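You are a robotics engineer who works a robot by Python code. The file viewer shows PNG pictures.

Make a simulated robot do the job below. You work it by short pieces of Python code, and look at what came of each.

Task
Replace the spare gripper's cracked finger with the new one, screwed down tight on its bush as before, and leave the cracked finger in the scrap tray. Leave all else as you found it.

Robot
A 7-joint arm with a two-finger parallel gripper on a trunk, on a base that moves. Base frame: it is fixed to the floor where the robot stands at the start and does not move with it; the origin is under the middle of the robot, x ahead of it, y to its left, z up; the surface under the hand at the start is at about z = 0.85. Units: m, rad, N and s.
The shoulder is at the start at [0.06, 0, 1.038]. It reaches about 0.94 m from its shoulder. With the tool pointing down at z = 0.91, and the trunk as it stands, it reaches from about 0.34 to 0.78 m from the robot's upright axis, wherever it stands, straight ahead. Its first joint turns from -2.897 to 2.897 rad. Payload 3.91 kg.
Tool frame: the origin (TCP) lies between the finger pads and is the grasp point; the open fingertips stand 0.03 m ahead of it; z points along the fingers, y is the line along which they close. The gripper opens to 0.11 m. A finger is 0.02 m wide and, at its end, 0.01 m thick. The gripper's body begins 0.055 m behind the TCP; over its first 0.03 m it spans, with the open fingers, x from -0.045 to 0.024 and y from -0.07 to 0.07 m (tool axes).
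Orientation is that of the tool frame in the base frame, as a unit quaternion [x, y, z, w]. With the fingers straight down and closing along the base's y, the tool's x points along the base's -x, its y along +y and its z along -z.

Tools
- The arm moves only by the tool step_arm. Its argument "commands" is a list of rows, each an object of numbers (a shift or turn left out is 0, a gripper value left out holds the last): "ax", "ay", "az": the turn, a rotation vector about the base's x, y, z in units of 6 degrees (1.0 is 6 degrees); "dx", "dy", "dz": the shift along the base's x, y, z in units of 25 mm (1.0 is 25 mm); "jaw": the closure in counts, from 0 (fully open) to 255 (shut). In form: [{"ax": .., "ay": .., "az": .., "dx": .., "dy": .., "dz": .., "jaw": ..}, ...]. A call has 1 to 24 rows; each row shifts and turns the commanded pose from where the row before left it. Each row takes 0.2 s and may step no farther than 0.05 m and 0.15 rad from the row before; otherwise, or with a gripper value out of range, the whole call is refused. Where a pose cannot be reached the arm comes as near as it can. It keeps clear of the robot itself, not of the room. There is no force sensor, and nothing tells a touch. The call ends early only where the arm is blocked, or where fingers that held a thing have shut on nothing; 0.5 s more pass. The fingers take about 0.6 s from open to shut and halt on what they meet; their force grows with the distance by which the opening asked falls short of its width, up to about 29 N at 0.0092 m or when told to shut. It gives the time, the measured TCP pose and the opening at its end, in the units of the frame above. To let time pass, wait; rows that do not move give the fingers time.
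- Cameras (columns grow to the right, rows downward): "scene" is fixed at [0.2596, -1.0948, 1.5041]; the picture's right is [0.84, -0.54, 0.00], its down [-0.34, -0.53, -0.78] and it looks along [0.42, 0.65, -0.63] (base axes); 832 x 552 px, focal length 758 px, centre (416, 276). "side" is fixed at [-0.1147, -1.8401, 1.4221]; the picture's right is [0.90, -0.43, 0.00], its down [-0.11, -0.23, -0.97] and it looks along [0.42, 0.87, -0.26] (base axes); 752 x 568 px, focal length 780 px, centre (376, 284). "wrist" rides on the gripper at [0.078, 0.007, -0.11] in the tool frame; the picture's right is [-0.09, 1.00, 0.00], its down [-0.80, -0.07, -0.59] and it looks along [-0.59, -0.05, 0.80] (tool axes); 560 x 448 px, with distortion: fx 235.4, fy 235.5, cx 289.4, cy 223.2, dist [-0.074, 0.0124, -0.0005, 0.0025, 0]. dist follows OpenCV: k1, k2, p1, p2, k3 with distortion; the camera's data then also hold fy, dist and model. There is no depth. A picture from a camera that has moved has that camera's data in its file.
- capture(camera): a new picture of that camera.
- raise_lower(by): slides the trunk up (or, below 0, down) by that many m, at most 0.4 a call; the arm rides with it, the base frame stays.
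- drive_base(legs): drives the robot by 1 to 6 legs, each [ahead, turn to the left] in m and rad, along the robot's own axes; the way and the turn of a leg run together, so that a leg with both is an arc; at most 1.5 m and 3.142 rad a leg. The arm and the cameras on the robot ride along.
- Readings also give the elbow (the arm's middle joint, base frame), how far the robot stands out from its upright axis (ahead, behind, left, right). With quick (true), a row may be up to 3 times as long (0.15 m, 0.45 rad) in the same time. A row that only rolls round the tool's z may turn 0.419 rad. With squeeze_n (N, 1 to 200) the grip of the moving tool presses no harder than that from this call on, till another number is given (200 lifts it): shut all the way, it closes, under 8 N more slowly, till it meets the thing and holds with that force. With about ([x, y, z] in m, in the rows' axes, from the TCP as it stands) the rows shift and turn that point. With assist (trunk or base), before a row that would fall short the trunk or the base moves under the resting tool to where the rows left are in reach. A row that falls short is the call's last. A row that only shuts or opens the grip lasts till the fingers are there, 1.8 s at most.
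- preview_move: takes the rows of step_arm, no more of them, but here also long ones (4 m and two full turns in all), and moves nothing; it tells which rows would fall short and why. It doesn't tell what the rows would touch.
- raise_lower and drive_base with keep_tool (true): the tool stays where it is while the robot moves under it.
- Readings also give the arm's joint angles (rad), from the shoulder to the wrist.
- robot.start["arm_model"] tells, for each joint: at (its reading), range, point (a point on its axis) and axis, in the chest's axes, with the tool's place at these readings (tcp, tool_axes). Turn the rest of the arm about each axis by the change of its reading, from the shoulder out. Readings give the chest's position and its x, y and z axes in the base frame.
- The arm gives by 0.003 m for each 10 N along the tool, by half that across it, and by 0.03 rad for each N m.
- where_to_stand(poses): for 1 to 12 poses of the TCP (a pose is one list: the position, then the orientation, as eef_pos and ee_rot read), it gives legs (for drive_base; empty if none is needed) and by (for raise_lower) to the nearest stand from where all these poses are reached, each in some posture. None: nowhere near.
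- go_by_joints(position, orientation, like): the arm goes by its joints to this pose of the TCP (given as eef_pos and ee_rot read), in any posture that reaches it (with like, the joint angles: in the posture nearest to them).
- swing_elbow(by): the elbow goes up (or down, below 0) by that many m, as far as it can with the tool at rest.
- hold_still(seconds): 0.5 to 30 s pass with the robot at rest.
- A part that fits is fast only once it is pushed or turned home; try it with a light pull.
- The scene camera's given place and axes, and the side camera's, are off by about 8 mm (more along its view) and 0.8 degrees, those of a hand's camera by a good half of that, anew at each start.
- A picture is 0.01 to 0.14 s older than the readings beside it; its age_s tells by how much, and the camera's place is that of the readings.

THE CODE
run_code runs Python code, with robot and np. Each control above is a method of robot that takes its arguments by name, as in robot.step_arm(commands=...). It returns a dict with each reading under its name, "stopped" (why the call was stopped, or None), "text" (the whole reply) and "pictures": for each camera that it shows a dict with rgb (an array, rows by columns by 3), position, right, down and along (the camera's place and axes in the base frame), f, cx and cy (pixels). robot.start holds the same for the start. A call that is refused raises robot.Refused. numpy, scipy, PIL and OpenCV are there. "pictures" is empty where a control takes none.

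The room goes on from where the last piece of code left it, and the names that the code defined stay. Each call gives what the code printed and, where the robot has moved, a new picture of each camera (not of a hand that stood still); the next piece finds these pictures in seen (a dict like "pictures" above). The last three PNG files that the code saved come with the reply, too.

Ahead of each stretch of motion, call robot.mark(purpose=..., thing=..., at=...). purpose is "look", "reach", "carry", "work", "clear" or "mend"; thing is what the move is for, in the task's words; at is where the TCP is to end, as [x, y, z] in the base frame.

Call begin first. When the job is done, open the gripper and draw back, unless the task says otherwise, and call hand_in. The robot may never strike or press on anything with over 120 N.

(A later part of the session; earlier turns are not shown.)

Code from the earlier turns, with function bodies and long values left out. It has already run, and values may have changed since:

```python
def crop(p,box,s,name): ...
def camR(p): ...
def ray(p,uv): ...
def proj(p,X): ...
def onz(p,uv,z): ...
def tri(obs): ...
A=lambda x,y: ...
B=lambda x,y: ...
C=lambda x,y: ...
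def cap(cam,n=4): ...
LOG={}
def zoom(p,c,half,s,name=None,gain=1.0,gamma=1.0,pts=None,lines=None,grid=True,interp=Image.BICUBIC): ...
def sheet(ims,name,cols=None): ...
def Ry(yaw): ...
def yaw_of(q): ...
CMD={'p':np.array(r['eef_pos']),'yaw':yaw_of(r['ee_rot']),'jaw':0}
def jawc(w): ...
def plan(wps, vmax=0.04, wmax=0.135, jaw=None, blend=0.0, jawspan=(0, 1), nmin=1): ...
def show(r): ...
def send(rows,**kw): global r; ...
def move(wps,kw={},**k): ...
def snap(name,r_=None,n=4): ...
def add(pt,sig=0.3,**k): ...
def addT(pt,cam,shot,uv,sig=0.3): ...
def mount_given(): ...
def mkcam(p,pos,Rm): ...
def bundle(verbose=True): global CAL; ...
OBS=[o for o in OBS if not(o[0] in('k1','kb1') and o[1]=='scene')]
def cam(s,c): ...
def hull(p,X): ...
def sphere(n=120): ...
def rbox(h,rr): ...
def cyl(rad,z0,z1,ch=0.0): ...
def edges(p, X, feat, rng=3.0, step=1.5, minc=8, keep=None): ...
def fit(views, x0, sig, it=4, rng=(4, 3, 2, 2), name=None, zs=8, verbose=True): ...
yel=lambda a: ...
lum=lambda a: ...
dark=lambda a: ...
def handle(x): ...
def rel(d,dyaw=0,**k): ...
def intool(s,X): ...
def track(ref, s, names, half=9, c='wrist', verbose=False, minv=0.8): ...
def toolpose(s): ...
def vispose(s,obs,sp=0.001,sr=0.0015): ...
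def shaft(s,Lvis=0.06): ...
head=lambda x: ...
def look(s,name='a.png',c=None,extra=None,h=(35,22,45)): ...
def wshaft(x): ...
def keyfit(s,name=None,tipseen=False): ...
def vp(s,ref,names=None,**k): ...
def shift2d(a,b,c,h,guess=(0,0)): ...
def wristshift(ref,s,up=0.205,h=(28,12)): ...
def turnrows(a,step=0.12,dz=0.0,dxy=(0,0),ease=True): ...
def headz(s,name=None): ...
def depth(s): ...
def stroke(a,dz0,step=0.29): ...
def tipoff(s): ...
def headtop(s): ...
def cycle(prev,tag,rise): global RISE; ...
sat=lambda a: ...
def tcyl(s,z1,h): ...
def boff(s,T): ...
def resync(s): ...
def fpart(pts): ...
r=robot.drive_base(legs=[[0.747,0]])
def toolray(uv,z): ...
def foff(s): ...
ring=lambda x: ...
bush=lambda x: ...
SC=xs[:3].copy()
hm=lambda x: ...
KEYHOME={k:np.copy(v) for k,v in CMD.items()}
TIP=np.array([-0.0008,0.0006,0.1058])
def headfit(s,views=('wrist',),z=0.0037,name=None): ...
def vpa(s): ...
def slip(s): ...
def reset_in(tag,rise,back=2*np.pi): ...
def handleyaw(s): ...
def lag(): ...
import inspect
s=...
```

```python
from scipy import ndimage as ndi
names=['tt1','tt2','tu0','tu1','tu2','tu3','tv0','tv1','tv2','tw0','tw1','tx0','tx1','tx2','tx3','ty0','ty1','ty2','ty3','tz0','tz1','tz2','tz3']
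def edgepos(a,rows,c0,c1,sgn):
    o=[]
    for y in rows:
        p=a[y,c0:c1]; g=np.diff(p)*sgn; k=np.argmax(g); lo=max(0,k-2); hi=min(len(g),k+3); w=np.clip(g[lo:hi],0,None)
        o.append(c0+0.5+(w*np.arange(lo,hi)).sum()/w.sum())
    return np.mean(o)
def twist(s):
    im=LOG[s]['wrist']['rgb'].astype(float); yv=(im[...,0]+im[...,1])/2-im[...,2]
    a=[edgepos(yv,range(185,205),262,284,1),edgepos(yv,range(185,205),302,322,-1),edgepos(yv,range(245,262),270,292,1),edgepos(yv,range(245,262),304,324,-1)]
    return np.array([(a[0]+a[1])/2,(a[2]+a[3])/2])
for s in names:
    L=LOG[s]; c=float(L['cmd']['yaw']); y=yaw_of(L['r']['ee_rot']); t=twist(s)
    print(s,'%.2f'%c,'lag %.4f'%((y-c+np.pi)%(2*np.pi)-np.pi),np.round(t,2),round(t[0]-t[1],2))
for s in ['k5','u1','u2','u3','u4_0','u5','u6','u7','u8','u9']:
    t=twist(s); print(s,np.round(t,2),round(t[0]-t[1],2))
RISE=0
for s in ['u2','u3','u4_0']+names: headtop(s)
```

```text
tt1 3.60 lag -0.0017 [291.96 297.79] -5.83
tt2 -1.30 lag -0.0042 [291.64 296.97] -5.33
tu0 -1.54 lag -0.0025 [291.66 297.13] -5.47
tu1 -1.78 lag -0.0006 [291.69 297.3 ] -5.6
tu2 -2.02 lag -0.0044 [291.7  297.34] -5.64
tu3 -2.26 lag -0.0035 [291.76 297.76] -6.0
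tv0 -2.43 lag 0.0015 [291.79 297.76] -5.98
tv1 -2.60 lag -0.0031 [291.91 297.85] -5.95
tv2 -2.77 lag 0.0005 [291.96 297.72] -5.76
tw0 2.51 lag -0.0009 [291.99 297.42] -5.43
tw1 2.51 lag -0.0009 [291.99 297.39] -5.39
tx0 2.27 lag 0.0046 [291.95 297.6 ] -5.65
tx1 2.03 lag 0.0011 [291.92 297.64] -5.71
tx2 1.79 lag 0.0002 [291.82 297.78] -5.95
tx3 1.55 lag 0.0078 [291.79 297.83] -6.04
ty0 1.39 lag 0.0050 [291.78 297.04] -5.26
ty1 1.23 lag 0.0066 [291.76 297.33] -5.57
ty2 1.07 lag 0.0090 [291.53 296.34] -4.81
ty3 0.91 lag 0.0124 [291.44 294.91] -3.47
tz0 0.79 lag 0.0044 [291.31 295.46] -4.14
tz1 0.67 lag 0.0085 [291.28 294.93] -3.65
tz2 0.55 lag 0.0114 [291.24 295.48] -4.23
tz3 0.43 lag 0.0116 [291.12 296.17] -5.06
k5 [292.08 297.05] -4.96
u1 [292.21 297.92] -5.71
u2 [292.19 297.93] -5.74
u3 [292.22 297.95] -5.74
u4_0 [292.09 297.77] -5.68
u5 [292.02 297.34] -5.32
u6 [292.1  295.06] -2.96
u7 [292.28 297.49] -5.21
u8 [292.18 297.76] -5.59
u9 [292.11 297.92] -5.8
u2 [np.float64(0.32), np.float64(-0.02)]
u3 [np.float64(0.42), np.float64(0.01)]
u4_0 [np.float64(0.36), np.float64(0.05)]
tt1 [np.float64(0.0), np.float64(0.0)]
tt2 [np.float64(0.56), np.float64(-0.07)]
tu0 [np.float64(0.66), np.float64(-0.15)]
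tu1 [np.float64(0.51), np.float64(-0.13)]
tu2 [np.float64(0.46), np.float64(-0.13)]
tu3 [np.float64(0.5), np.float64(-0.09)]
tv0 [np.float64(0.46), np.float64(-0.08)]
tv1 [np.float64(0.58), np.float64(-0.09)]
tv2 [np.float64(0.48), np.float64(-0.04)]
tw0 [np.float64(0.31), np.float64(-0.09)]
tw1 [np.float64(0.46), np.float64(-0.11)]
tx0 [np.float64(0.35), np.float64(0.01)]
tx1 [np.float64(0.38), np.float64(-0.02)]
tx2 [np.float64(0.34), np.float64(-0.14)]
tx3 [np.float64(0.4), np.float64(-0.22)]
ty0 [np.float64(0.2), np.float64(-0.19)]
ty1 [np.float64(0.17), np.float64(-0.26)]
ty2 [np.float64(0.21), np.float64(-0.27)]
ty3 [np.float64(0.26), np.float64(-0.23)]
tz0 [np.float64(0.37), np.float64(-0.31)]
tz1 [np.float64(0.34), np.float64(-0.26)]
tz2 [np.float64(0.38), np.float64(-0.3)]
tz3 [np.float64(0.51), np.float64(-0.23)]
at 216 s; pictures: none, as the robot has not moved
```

```python
snap('tz3',n=12)
ims=[]
from PIL import Image
def crop(s,k,c,h,z):
    im=np.clip(LOG[s][k]['rgb'],0,255).astype(np.uint8)[c[1]-h:c[1]+h,c[0]-h:c[0]+h]
    im=(255*(im/255.)**0.6).astype(np.uint8)
    return np.array(Image.fromarray(im).resize((2*h*z,2*h*z),Image.BICUBIC))
ss=['u3','u4_0','u5','tv2','tz3']
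row1=np.hstack([crop(s,'scene',(539,417),15,12) for s in ss]); row2=np.hstack([crop(s,'side',(491,353),10,18) for s in ss])
Image.fromarray(np.vstack([row1,row2])).save('a.png')
for s in ss:
    print(s); print(np.round(LOG[s]['side']['rgb'][347:357,487:497].astype(float).mean(-1)).astype(int))
```

```text
u3
[[ 99 182 242  56   7  31 145 120 139 136]
 [ 96 202 248  56  11  33 146 139 133 133]
 [ 95 194 153  28  15  26 114 161  98 124]
 [ 99 200  54  20  35  17  53 222 227 188]
 [ 86 135  23   2  15  10  43 204 225 217]
 [ 62  60   6   2   9   6  10  84 129 199]
 [ 61  58  28  24  24  12  42  77  73  86]
 [125 129 119 143 138  80  89  88  86  94]
 [ 53  47  61 134 128 114 104  89  80  94]
 [ 56  51  63  78  86  98  94  86  79  97]]
u4_0
[[100 181 236  74   7  28 123 123 139 136]
 [ 97 202 241  79  11  29 122 142 134 133]
 [ 96 195 151  34  10  29 114 163  99 125]
 [100 201  55  25  34  19  53 223 229 188]
 [ 87 135  25   6  17  11  42 202 227 219]
 [ 63  61   7   3  11  10   9  82 133 200]
 [ 65  59  29  26  18  12  40  76  66  85]
 [125 118 117 144 113  79  89  88  81  94]
 [ 53  46  62 135 127 115 104  90  80  94]
 [ 56  51  62  78  85  98  93  86  80  97]]
u5
[[ 98 181 241  72  22  34 143 120 139 136]
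 [ 95 203 247  57  19  34 142 138 134 132]
 [ 93 194 140  26  26  52 114 162  98 123]
 [ 97 202  51  20  37  36  52 221 228 189]
 [ 87 136  24   2  13  13  42 205 231 221]
 [ 64  62   7   2   5  10  10  82  89 177]
 [ 72  68  39  28  20  17  47  85  75  86]
 [126 152 151 139 126 105  87  92  85 112]
 [ 52  43  50 124 116 101  88  81  79 106]
 [ 58  45  46  64  76  87  80  80  80 108]]
tv2
[[120 175 243  53  21  37 145 120 139 137]
 [116 197 245  55  22  37 145 138 133 134]
 [112 181 152  29  27  32 117 161  99 125]
 [118 190  50  17  38  40  53 221 229 189]
 [104 136  24   1  13  15  42 205 225 216]
 [ 72  66   7   1   4  11   9  86 142 203]
 [ 68  74  36  31  10  20  41  80  81 154]
 [119 134 113 150  80  78  89  89  82 129]
 [ 62  57 108 145 135 116  96  87  84 140]
 [ 66  58  74  94  99  99  86  84  86 142]]
tz3
[[120 174 242  53   3  29 147 122 140 137]
 [115 201 245  56   2  29 147 139 134 134]
 [116 224 154  28   5  29 140 160  98 125]
 [118 182  48  23  31  12  56 222 228 190]
 [112 149  27   0  21   7  43 202 227 218]
 [ 80  73   7   1   7   5   8  88 131 201]
 [ 81  72  35  26  18  12  20  77  79  87]
 [119 140 131 150 117  87  81  86  82 113]
 [ 51  53 115 138 130 117 105  92  85 129]
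 [ 54  52  70  83  91 101  94  89  84 131]]
at 216 s; pictures: a.png
```

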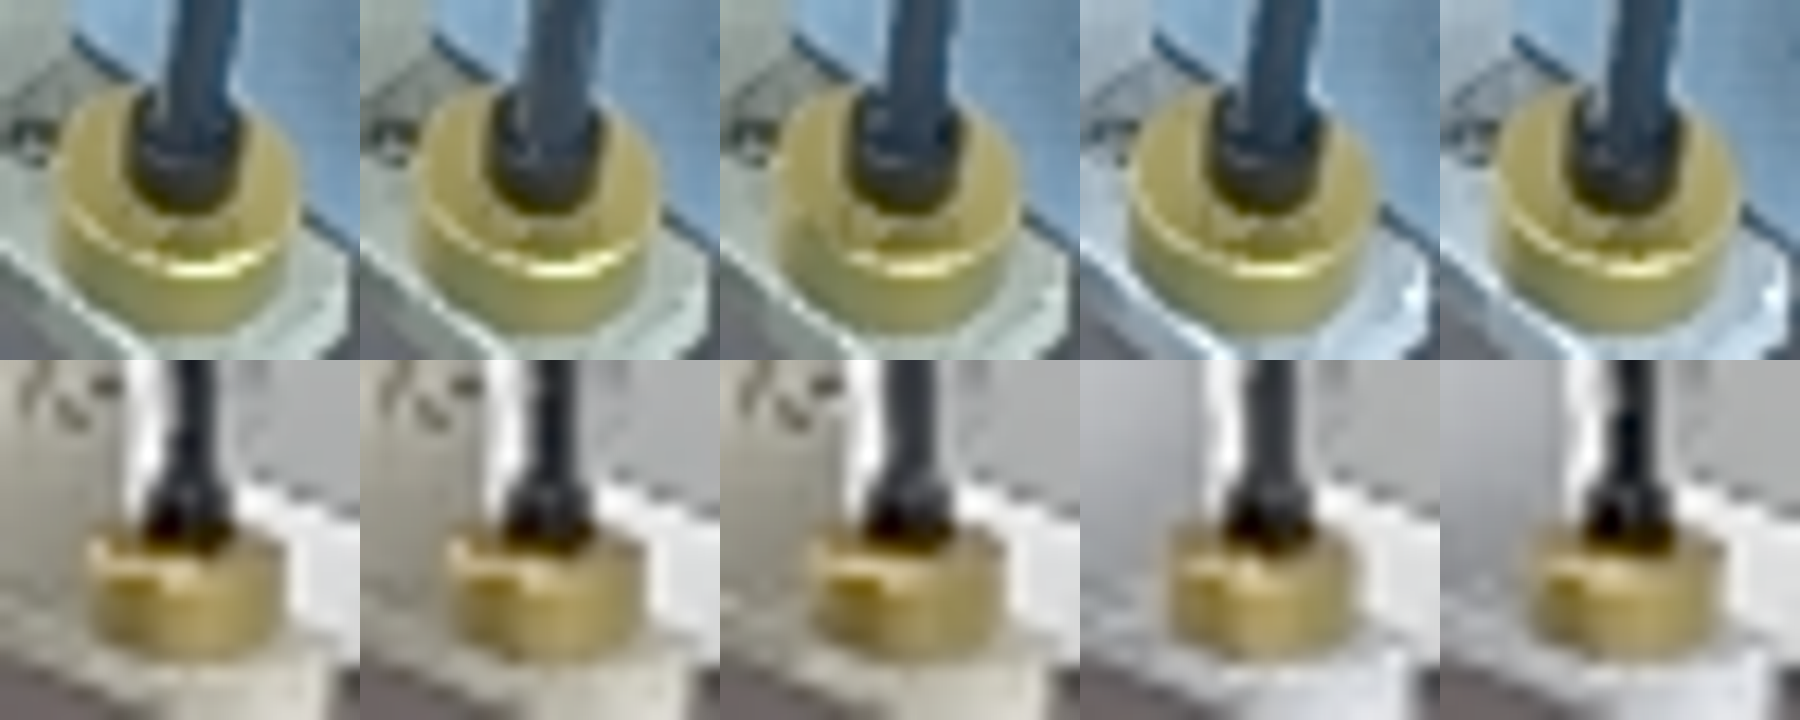

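```python
for i in range(4):
    send(turnrows(-0.14,0.14,ease=False,dxy=(0.0001,0))); s='ta%d'%i; snap(s,n=3)
    hy=handleyaw(s); print('yaw',CMD['yaw'],'lag',lag(),'w',r['width'],hy,twist(s))
    if lag()>0.018 or r['width']>0.0169 or abs(hy[2]-35)>40: break
vpa(s); print(tipoff(s)*1000); RISE=0; headtop(s); look(s)
```

```text
t 216.7 stop None pos [0.6189, -0.7661, 1.066] err mm [-0.1  0.5 -0.2] yaw 0.303 (cmd 0.286) z-axis [-0.0056 -0.0029] w 0.0166 q [-1.014, 0.36, 0.628, 1.717, -0.232, 1.143, -0.005] chest [0.1307, -0.7536, 1.0397]
yaw 0.28598775598298587 lag 0.01702775692653402 w 0.0166 [ 0.2 -1.3 29.8] [290.8627 294.5978]
t 217.3 stop None pos [0.619, -0.7661, 1.066] err mm [ 0.   0.4 -0.2] yaw 0.160 (cmd 0.146) z-axis [-0.0058 -0.0025] w 0.0166 q [-1.033, 0.356, 0.602, 1.716, -0.22, 1.143, 0.126] chest [0.1306, -0.7534, 1.0398]
yaw 0.14598775598298586 lag 0.014145943228200064 w 0.0166 [  0.2   0.3 -31.1] [290.6463 296.2097]
vis ta1 9 pts corr [ 0.  -0.8 -0.5  0.7 -0.6  3.3] pos [ 0.6195 -0.7662  1.0658] minus cmd [ 0.5  0.3 -0.4] zax [-0.0052 -0.0015] cost 19.7
[-0.5756  0.004  -3.3112]
ta1 [np.float64(0.14), np.float64(-0.32)]
at 217 s; pictures: scene, wrist, side, a.png
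```

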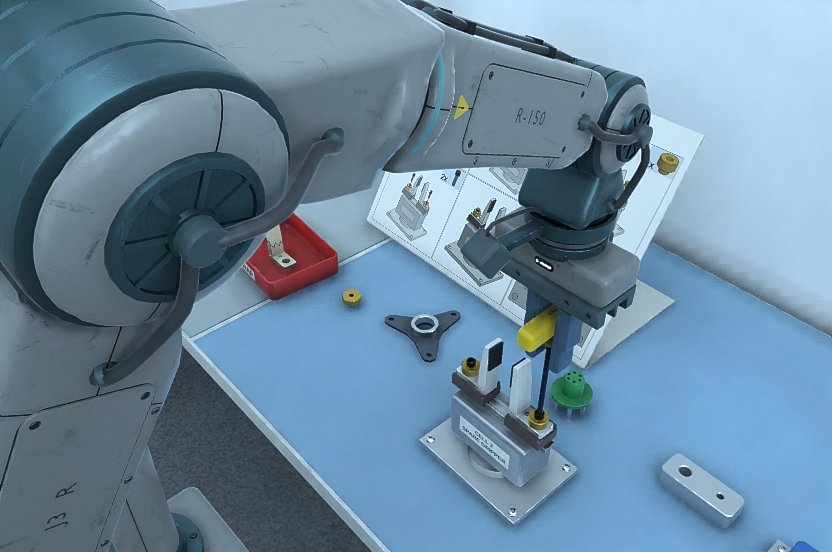

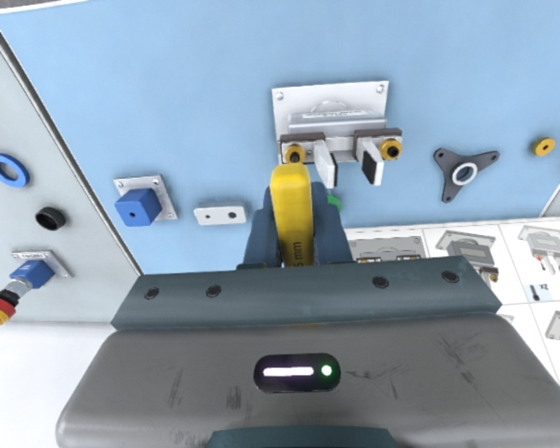

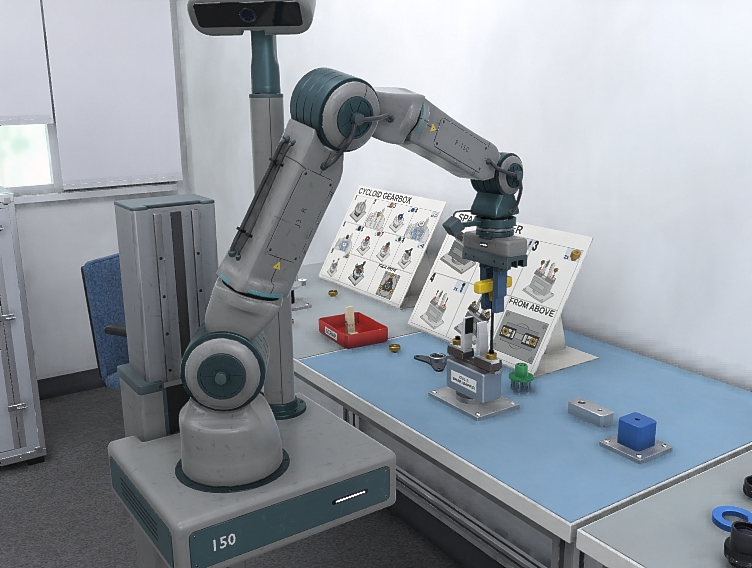

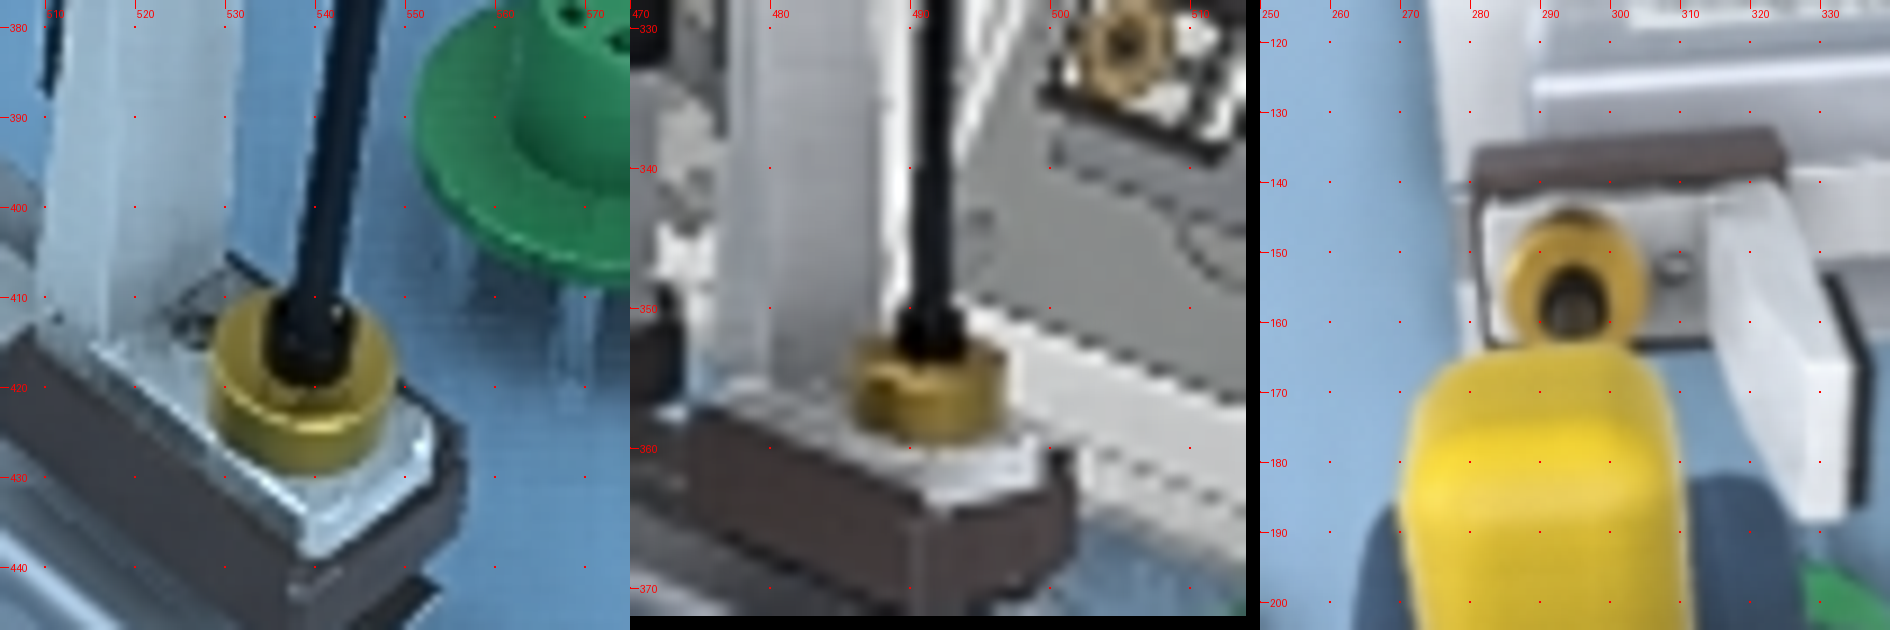

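```python
robot.mark(purpose='clear',thing="new finger's screw",at=[0.619,-0.7662,1.080])
send(turnrows(0.045,0.1,ease=False)+[{'dz':0.12},{'dz':0.22},{'dz':0.22}])
s='out1'; snap(s,n=8); vpa(s); print(tipoff(s)*1000,lag(),twist(s)); slip(s); RISE=0; headtop(s); look(s)
```

```text
t 218.6 stop None pos [0.6189, -0.7658, 1.0783] err mm [-0.1  0.7 -1.9] yaw 0.188 (cmd 0.191) z-axis [-0.0016 -0.0042] w 0.0166 q [-1.03, 0.342, 0.611, 1.696, -0.216, 1.171, 0.099] chest [0.1303, -0.7537, 1.0398]
vis out1 8 pts corr [ 0.  -0.7  0.7  0.7 -1.   0.4] pos [ 0.619  -0.7665  1.0789] minus cmd [ 0.   0.  -1.3] zax [-0.0006 -0.0044] cost 13.6
[-0.5359 -0.5457  9.7869] -0.0027946674450531894 [291.3045 294.902 ]
handle in hand [0.026  0.3407]
out1 [np.float64(-0.14), np.float64(-0.33)]
at 219 s; pictures: scene, wrist, side, a.png
```

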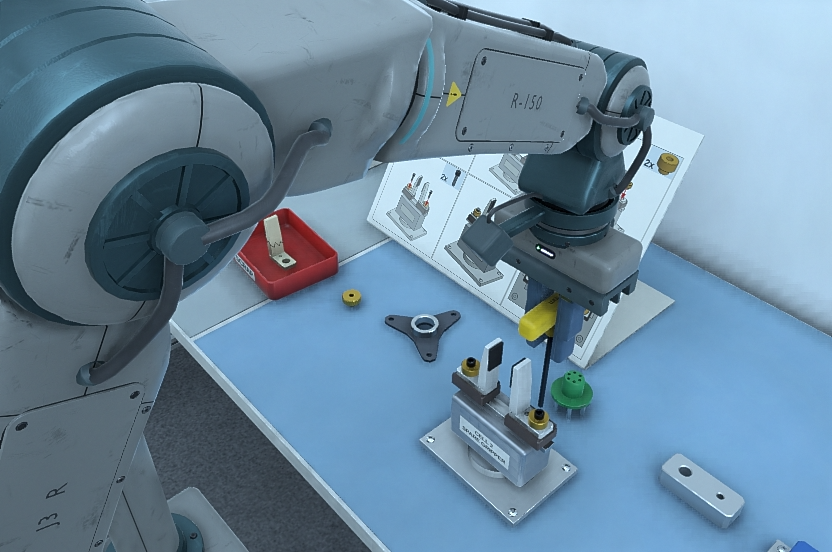

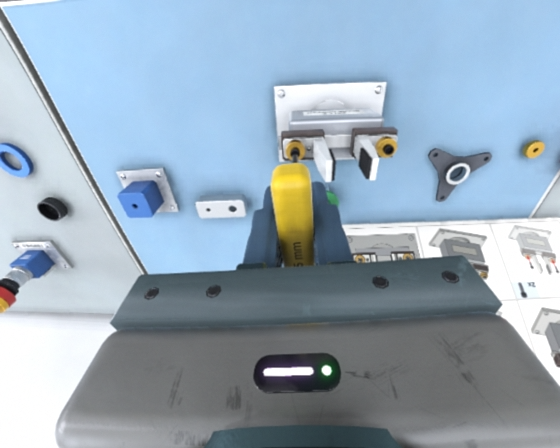

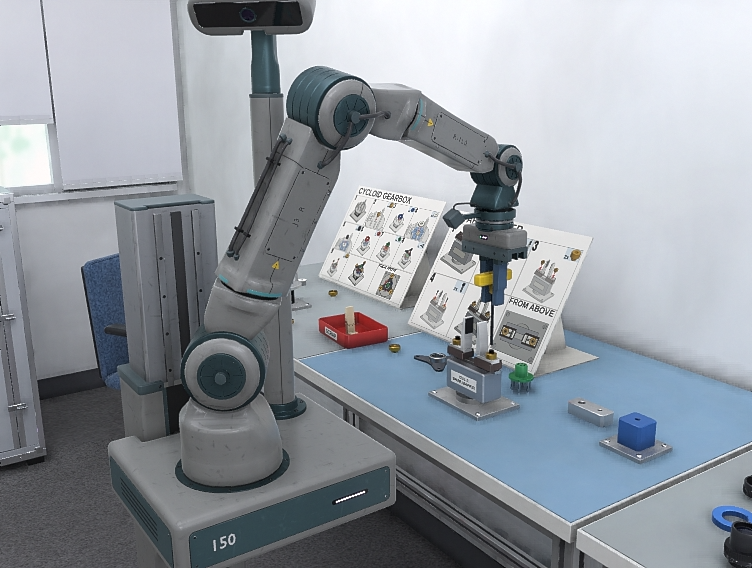

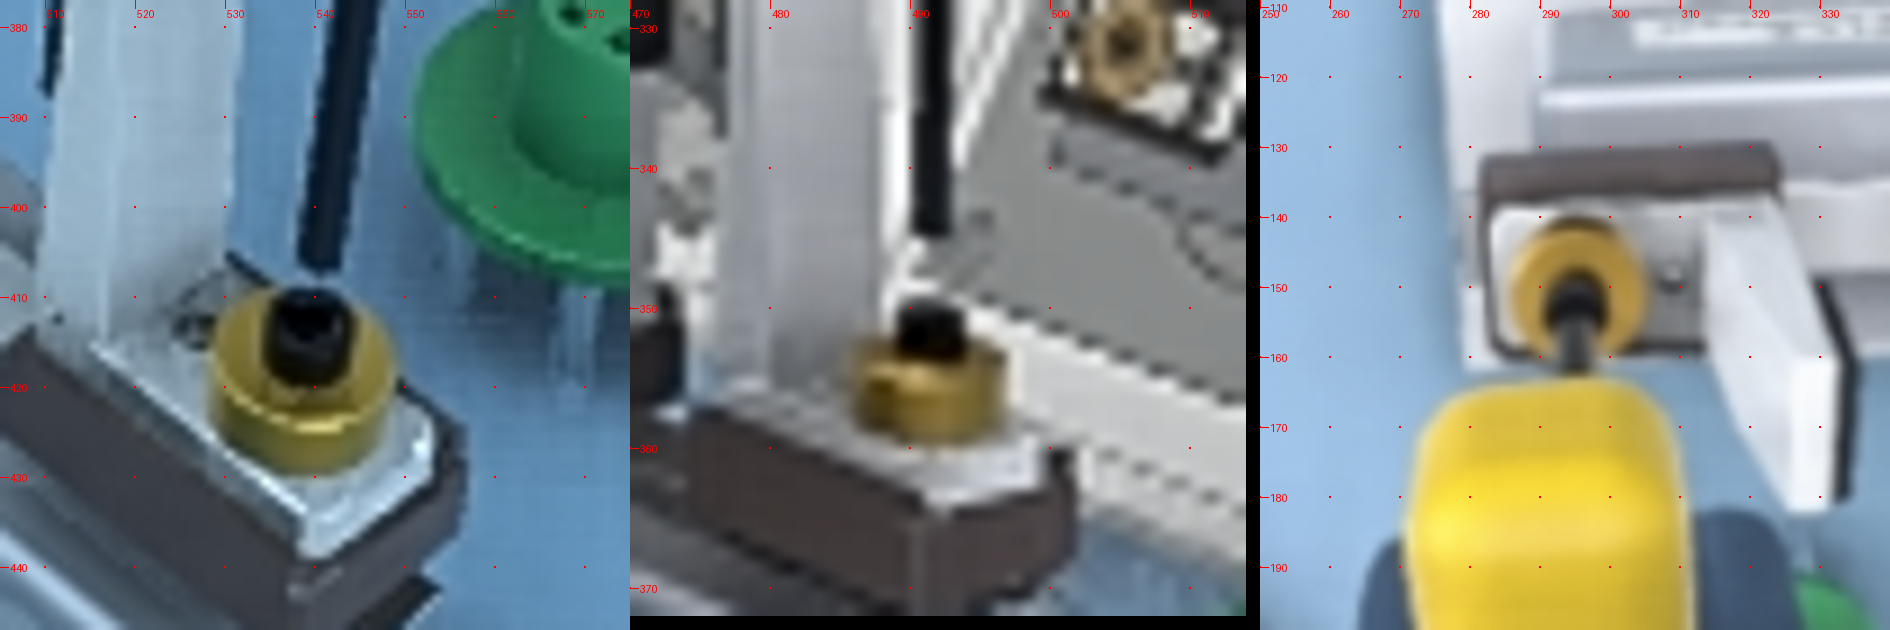

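```python
for s in ['driven','k1','k5','u1','out1']:
    try: headtop(s)
    except Exception as e: print(s,e)
ss=['driven','k5','u1','out1']
row1=np.hstack([crop(s,'scene',(539,417),15,14) for s in ss]); row2=np.hstack([crop(s,'side',(491,353),10,21) for s in ss])
Image.fromarray(np.vstack([row1,row2])).save('a.png')
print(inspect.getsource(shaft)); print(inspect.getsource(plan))
print(KEYHOME, CAL['X']['khole'])
look('out1','b.png',extra=[shaft('out1')(TIP)] if callable(shaft('out1')) else None)
```

```text
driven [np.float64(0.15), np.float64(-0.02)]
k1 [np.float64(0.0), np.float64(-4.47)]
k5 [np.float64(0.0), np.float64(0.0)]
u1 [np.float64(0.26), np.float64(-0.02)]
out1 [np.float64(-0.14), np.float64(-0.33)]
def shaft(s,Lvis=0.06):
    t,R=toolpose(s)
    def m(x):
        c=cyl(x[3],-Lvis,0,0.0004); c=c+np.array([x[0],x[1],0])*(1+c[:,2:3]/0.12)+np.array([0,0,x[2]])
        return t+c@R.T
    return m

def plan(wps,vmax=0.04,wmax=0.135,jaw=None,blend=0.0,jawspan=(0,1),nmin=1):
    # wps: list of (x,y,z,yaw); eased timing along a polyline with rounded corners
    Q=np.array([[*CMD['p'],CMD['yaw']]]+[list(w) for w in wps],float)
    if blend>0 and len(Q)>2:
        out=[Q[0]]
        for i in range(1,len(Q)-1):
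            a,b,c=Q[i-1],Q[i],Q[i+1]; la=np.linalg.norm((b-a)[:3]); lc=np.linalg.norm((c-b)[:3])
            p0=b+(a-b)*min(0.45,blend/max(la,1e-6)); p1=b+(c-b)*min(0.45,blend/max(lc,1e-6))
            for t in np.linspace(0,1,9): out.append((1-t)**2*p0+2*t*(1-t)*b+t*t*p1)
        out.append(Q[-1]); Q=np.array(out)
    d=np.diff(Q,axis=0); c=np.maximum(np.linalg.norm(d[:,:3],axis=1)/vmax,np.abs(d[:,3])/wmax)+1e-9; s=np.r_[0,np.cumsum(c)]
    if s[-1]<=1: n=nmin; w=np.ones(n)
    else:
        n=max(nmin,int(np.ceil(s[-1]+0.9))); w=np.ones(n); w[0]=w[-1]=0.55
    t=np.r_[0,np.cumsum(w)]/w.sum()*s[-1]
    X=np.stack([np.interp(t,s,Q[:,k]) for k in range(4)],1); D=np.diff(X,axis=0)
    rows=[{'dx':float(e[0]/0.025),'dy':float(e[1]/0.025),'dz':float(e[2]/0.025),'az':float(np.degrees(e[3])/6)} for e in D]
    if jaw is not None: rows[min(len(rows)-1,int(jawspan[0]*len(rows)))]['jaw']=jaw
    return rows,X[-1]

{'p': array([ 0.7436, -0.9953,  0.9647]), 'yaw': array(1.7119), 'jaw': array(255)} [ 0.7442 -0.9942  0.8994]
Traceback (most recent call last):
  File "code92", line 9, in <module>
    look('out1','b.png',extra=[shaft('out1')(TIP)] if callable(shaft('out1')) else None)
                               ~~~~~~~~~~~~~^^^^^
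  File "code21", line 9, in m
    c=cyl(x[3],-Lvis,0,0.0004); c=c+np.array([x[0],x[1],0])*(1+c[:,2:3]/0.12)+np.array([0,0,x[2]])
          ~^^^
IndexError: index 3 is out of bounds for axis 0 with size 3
at 219 s; pictures: a.png
```

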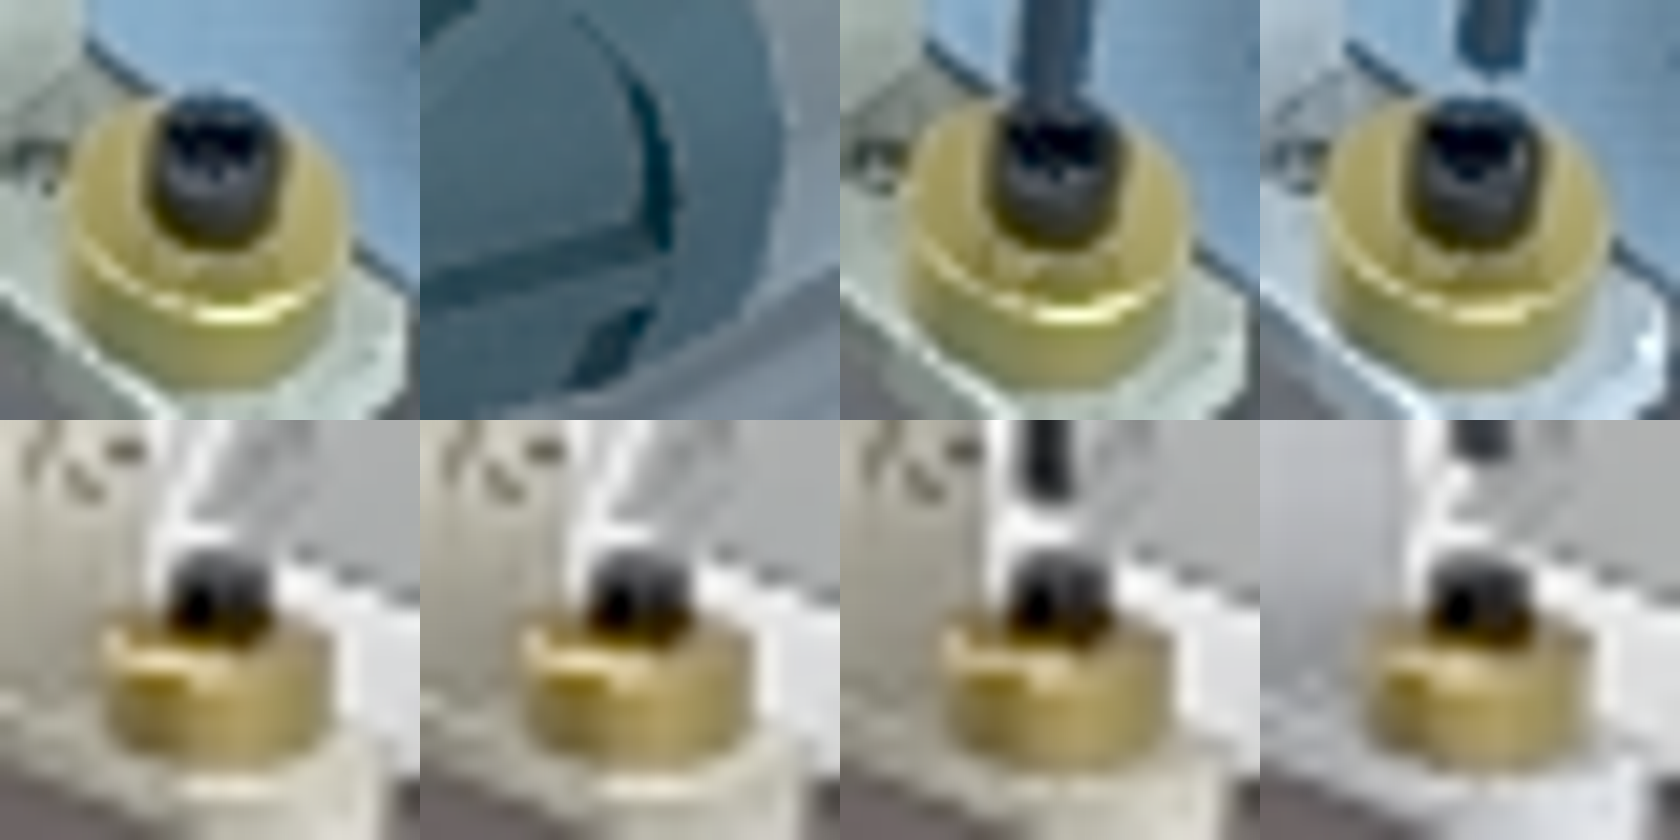

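```python
s='out1'; m=shaft(s,0.03)
x=fit([(cam(s,'scene'),m,dark,lambda q,n:q[1]>384),(cam(s,'side'),m,dark,lambda q,n:q[1]>333)],[*TIP,0.0027],[.002,.002,.002,.0003],rng=(3,2,2),verbose=True)
print(x*1000)
look(s,extra=[m(x)])
KH=np.array(CAL['X']['khole'])
tgt=KH+[0,0,.007]-Ry(1.712).apply(TIP)-np.array([0.0004,0.0008,0]); print(tgt, tgt-KEYHOME['p'])
rows,_=plan([(0.632,-0.79,1.085,0.35),(tgt[0],tgt[1],1.05,1.712),(*tgt,1.712)],blend=0.03)
print(len(rows)); print(robot.preview_move(commands=rows)['text'])
```

```text
fit [-0.0004, 0.00083, 0.10576, 0.0024] sd mm [0.4  0.28 0.48 0.05] [(34, -0.01, 0.13), (18, 0.06, 0.1)]
[ -0.4027   0.8311 105.764    2.4005]
[ 0.7445 -0.9957  1.0122] [ 0.0008 -0.0004  0.0476]
13
every row is in reach
at 219 s; pictures: scene, wrist, side, a.png
```

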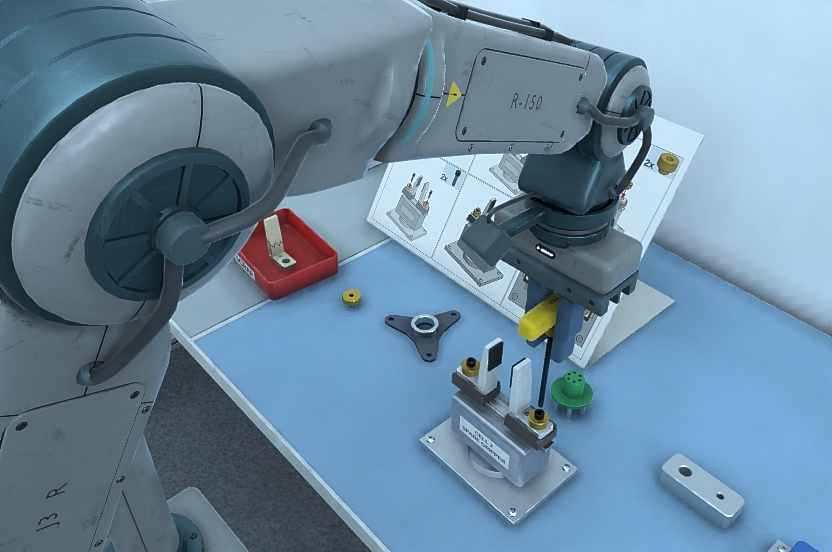

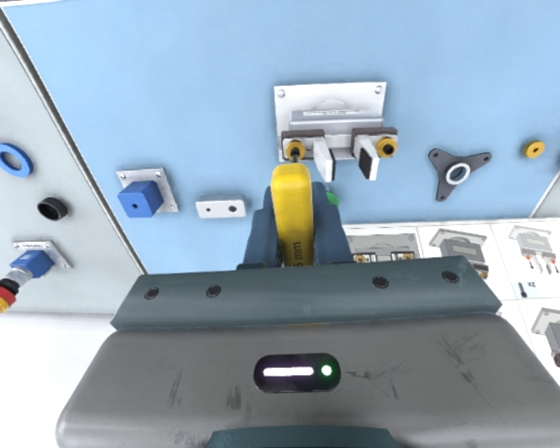

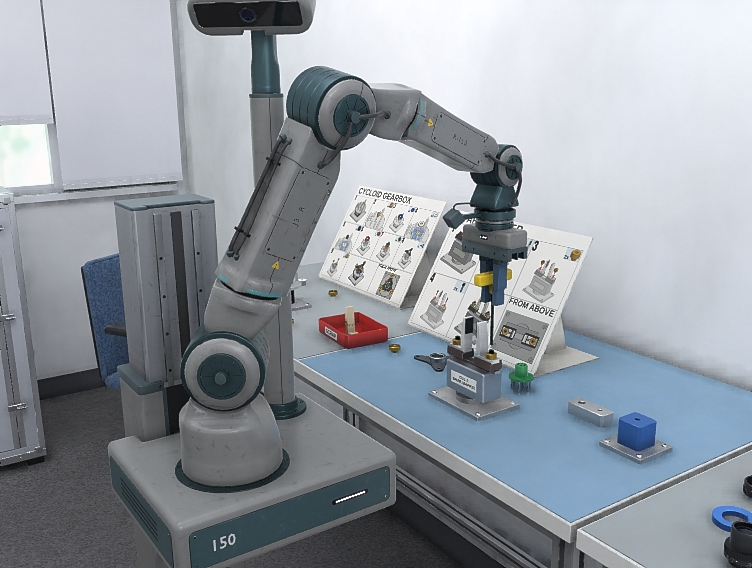

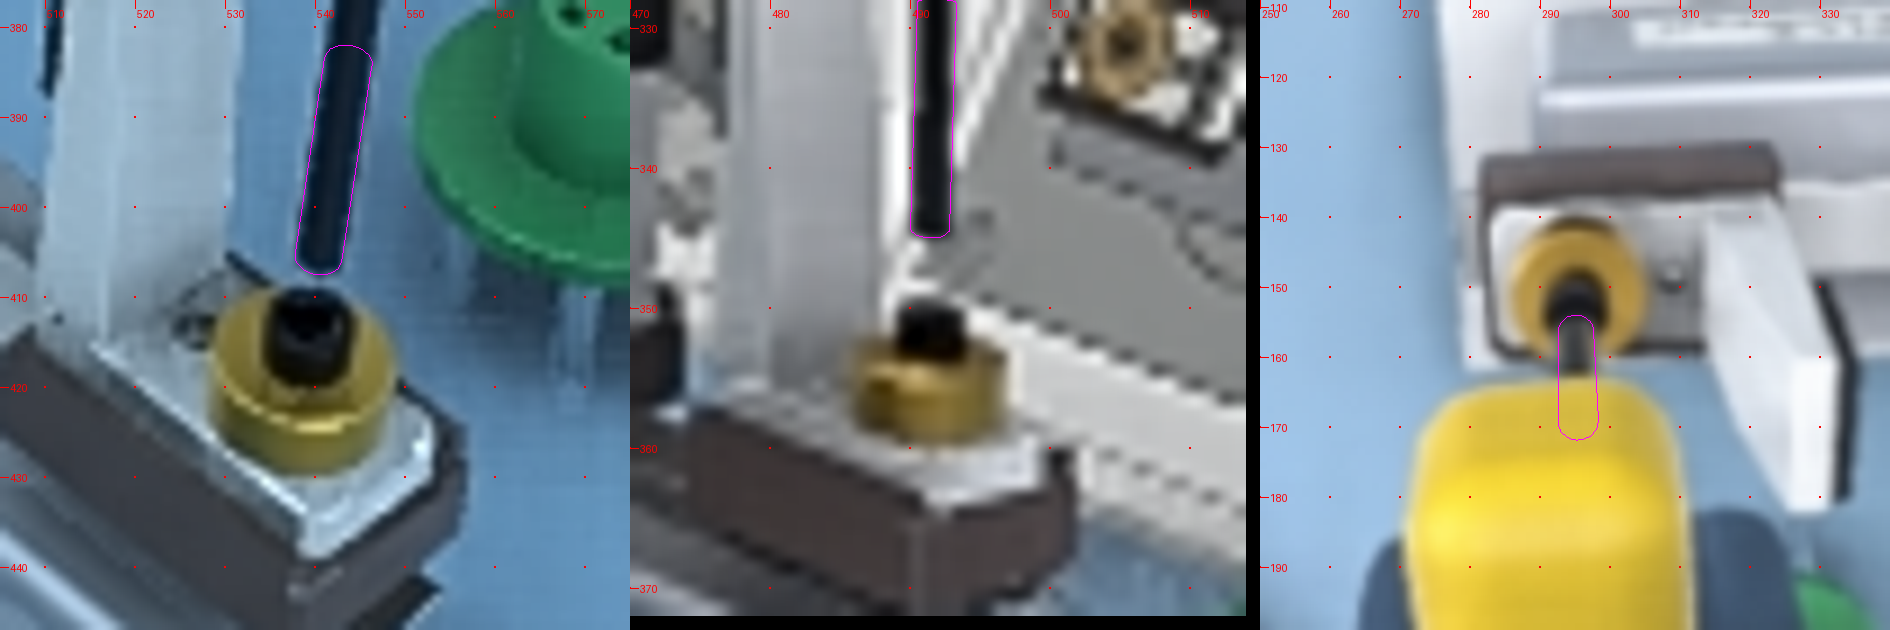

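```python
TIP=np.array([-0.0006,0.0006,0.1058])
tgt=KH+[0,0,.007]-Ry(1.712).apply(TIP)-np.array([0.0004,0.0008,0])
robot.mark(purpose='carry',thing='hex key',at=[float(tgt[0]),float(tgt[1]),0.9647])
move([(0.632,-0.79,1.083,0.35),(tgt[0],tgt[1],1.045,1.712),(*tgt,1.712)],blend=0.03)
s='ks1'; snap(s); vp(s,'h1',['k1','k2','k3','k4','kb2','kb3']); o=tipoff(s)+SC-KH; print(o*1000)
ims=[]
for k,hh in (('side',22),('wrist',35)):
    p=cam(s,k); ims.append(zoom(p,proj(p,KH)[0],hh,630//(2*hh),lines=[hull(p,shaft(s,0.03)([*TIP,0.0025]))]))
sheet(ims,'a.png')
```

```text
t 221.7 stop None pos [0.7433, -0.9942, 1.0101] err mm [-1.1  1.4 -2.1] yaw 1.714 (cmd 1.712) z-axis [ 0.0089 -0.005 ] w 0.0163 q [-0.731, 0.855, 0.763, 1.159, -0.571, 1.323, -1.681] chest [0.1304, -0.7538, 1.0398]
vis ks1 5 pts corr [ 0.1 -0.1 -0.1  0.2  0.  -0.2] pos [ 0.7441 -0.9942  1.0107] minus cmd [-0.3  1.3 -1.5] zax [ 0.0084 -0.0034] cost 2.1
[0.1401 0.1711 5.5132]
at 222 s; pictures: scene, wrist, side, a.png
```

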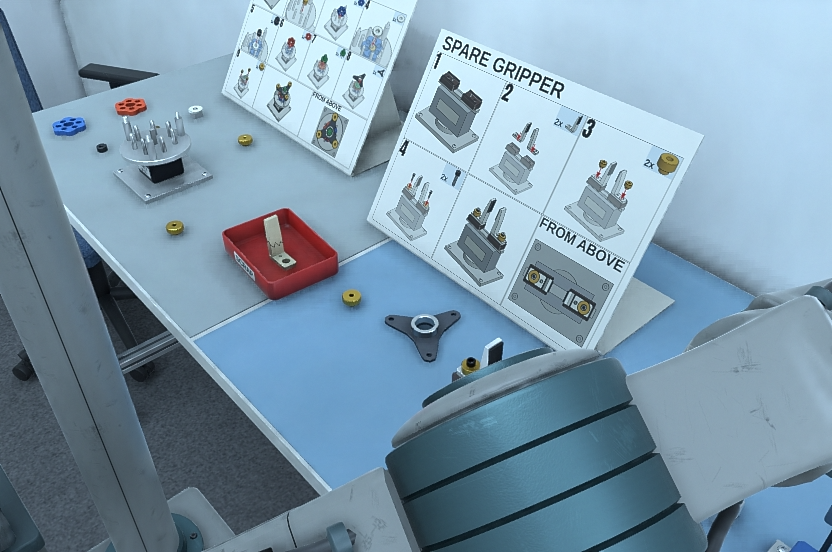

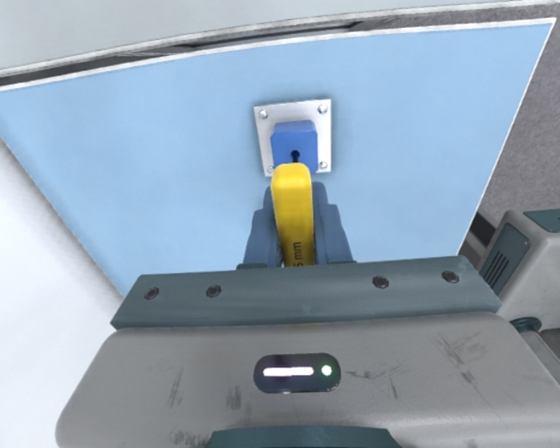

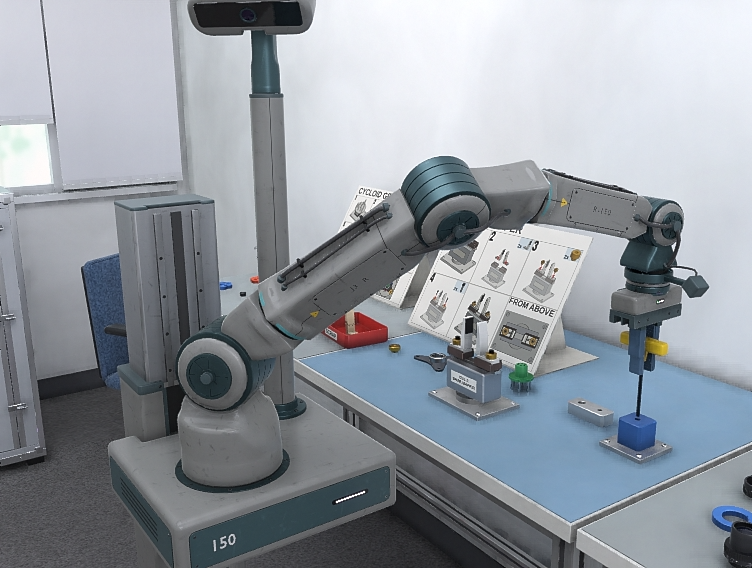

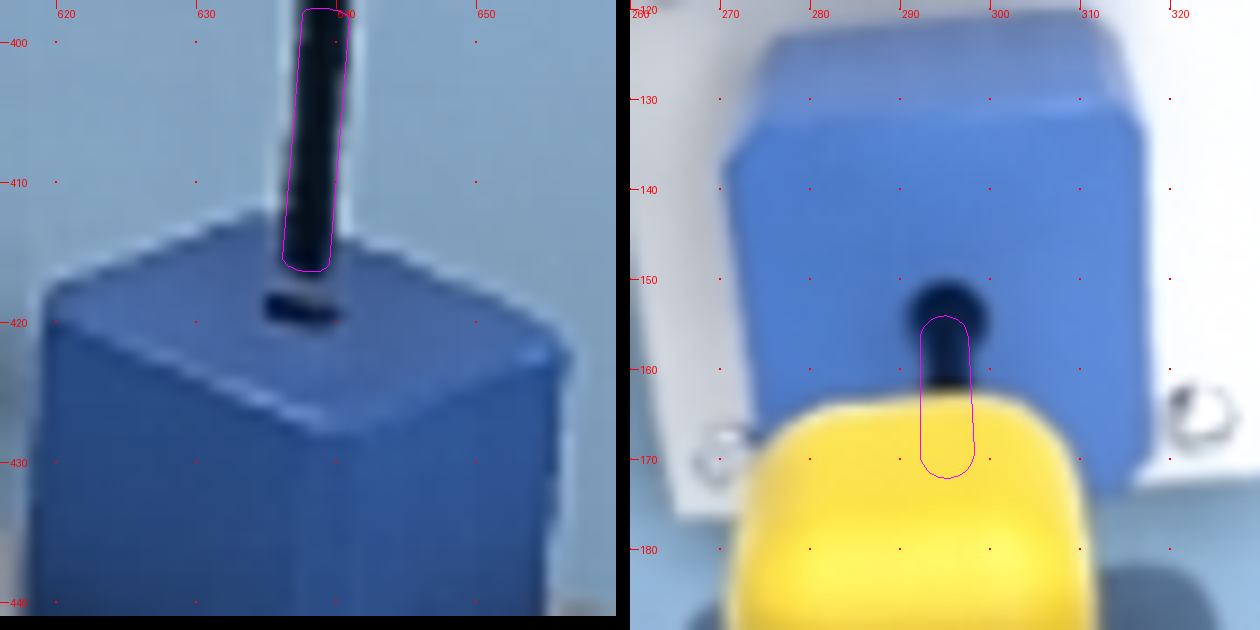

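```python
rel([-0.0002,0.0002,-0.012],nmin=2)
s='ks2'; snap(s,n=2); vp(s,'h1',['k1','k2','k3','k4','kb2','kb3']); o=tipoff(s)+SC-KH; print(o*1000); slip(s)
sh=shift2d(LOG['ks1']['wrist'],LOG[s]['wrist'],(297,252),(8,9)); print(sh)
if o[2]<-0.0035 and np.linalg.norm(o[:2])<0.0016 and np.linalg.norm(sh)<1:
    rel([-0.6*o[0],-0.6*o[1],0.9650-CMD['p'][2]],vmax=0.014)
    s='ks3'; snap(s,n=2); vp(s,'h3',['k1','k2','k3','k4','kb2','kb3']) if any(o_[2]=='h3' for o_ in OBS) else vp(s,'h1',['k1','k2','k3','k4','kb2','kb3'])
    print((tipoff(s)+SC-KH)*1000,(tipoff('h3')+SC-KH)*1000); slip(s)
```

```text
t 222.5 stop None pos [0.7451, -0.9948, 0.9987] err mm [ 0.9  0.6 -1.5] yaw 1.711 (cmd 1.712) z-axis [ 0.0058 -0.0024] w 0.0163 q [-0.733, 0.867, 0.756, 1.171, -0.576, 1.302, -1.676] chest [0.1306, -0.7537, 1.0397]
vis ks2 5 pts corr [-0.3  0.9 -0.5  0.2  0.1 -0.7] pos [ 0.7448 -0.9941  0.9982] minus cmd [ 0.6  1.2 -2. ] zax [ 0.0065 -0.0022] cost 1.1
[ 0.6539  0.3806 -7.0418]
handle in hand [-0.0847  0.2449]
[-0.0029 -0.0138]
t 224.1 stop None pos [0.7429, -0.9956, 0.9637] err mm [-0.9 -0.  -1.3] yaw 1.711 (cmd 1.712) z-axis [ 0.006  -0.0052] w 0.0163 q [-0.73, 0.895, 0.738, 1.222, -0.593, 1.229, -1.658] chest [0.1305, -0.7537, 1.0397]
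vis ks3 5 pts corr [-0.1  0.6  0.1  0.1  0.2 -1.3] pos [ 0.7436 -0.9947  0.9638] minus cmd [-0.2  0.9 -1.2] zax [ 0.007  -0.0047] cost 2.7
[ -0.4873  -0.3979 -41.3895] [ -0.3335   0.1531 -41.3369]
handle in hand [-0.059   0.2212]
at 224 s; pictures: scene, wrist, side
```

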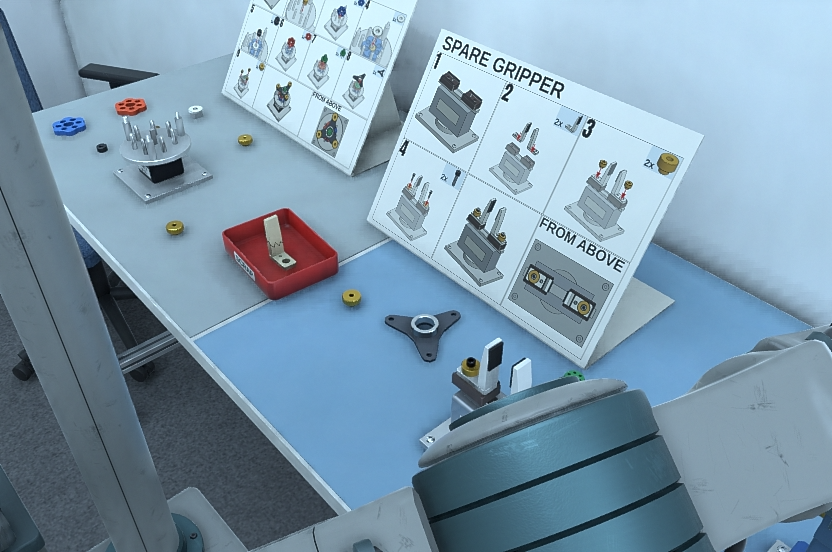

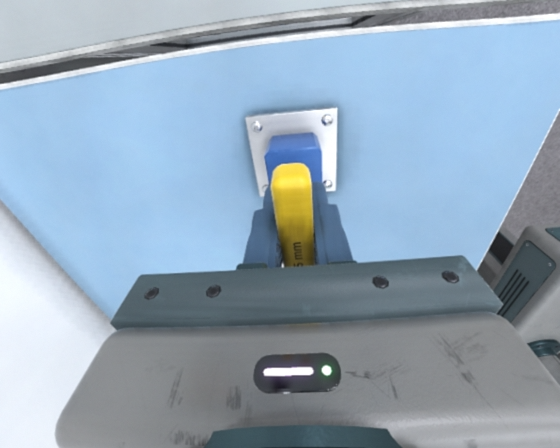

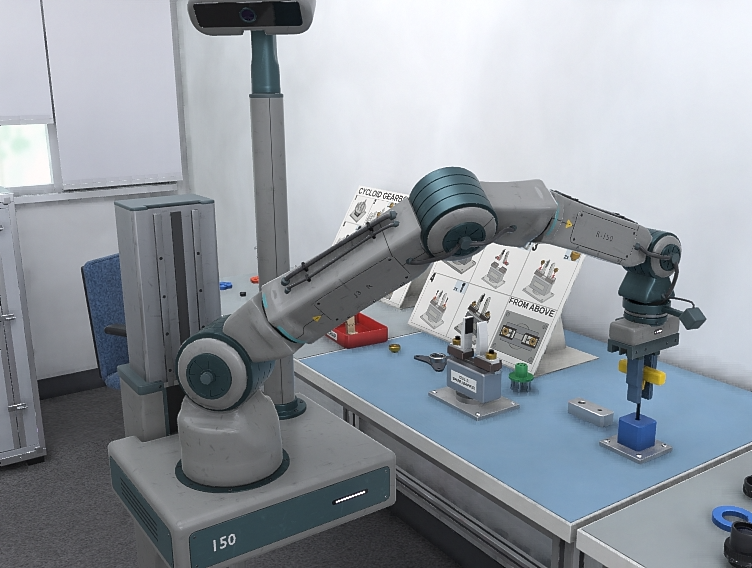

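```python
robot.mark(purpose='clear',thing='hex key',at=[0.66,-0.97,1.13])
rows,_=plan([(CMD['p'][0],CMD['p'][1],1.075,CMD['yaw']),(0.66,-0.97,1.13,CMD['yaw'])],blend=0.035,vmax=0.035)
rows[0]['jaw']=0
send([{'jaw':jawc(0.045)}]+rows)
snap('end',n=8)
def cr(s,k,box,z):
    im=Image.fromarray(np.clip(LOG[s][k]['rgb'],0,255).astype(np.uint8)).crop(box); return np.array(im.resize((im.width*z,im.height*z),Image.BICUBIC))
Image.fromarray(np.vstack([cr(s,'side',(290,290,752,500),4) for s in ('driven','end')])).save('a.png')
Image.fromarray(np.hstack([cr(s,'scene',(0,0,832,552),1) for s in ('start','end')])).save('b.png')
```

```text
t 226.4 stop None pos [0.6602, -0.9692, 1.1302] err mm [0.2 0.8 0.2] yaw 1.708 (cmd 1.712) z-axis [ 0.0073 -0.0037] w 0.1099 q [-0.56, 0.552, 0.887, 1.354, -0.426, 1.424, -1.691] chest [0.1305, -0.7538, 1.0397]
at 226 s; pictures: scene, wrist, side, a.png, b.png
```

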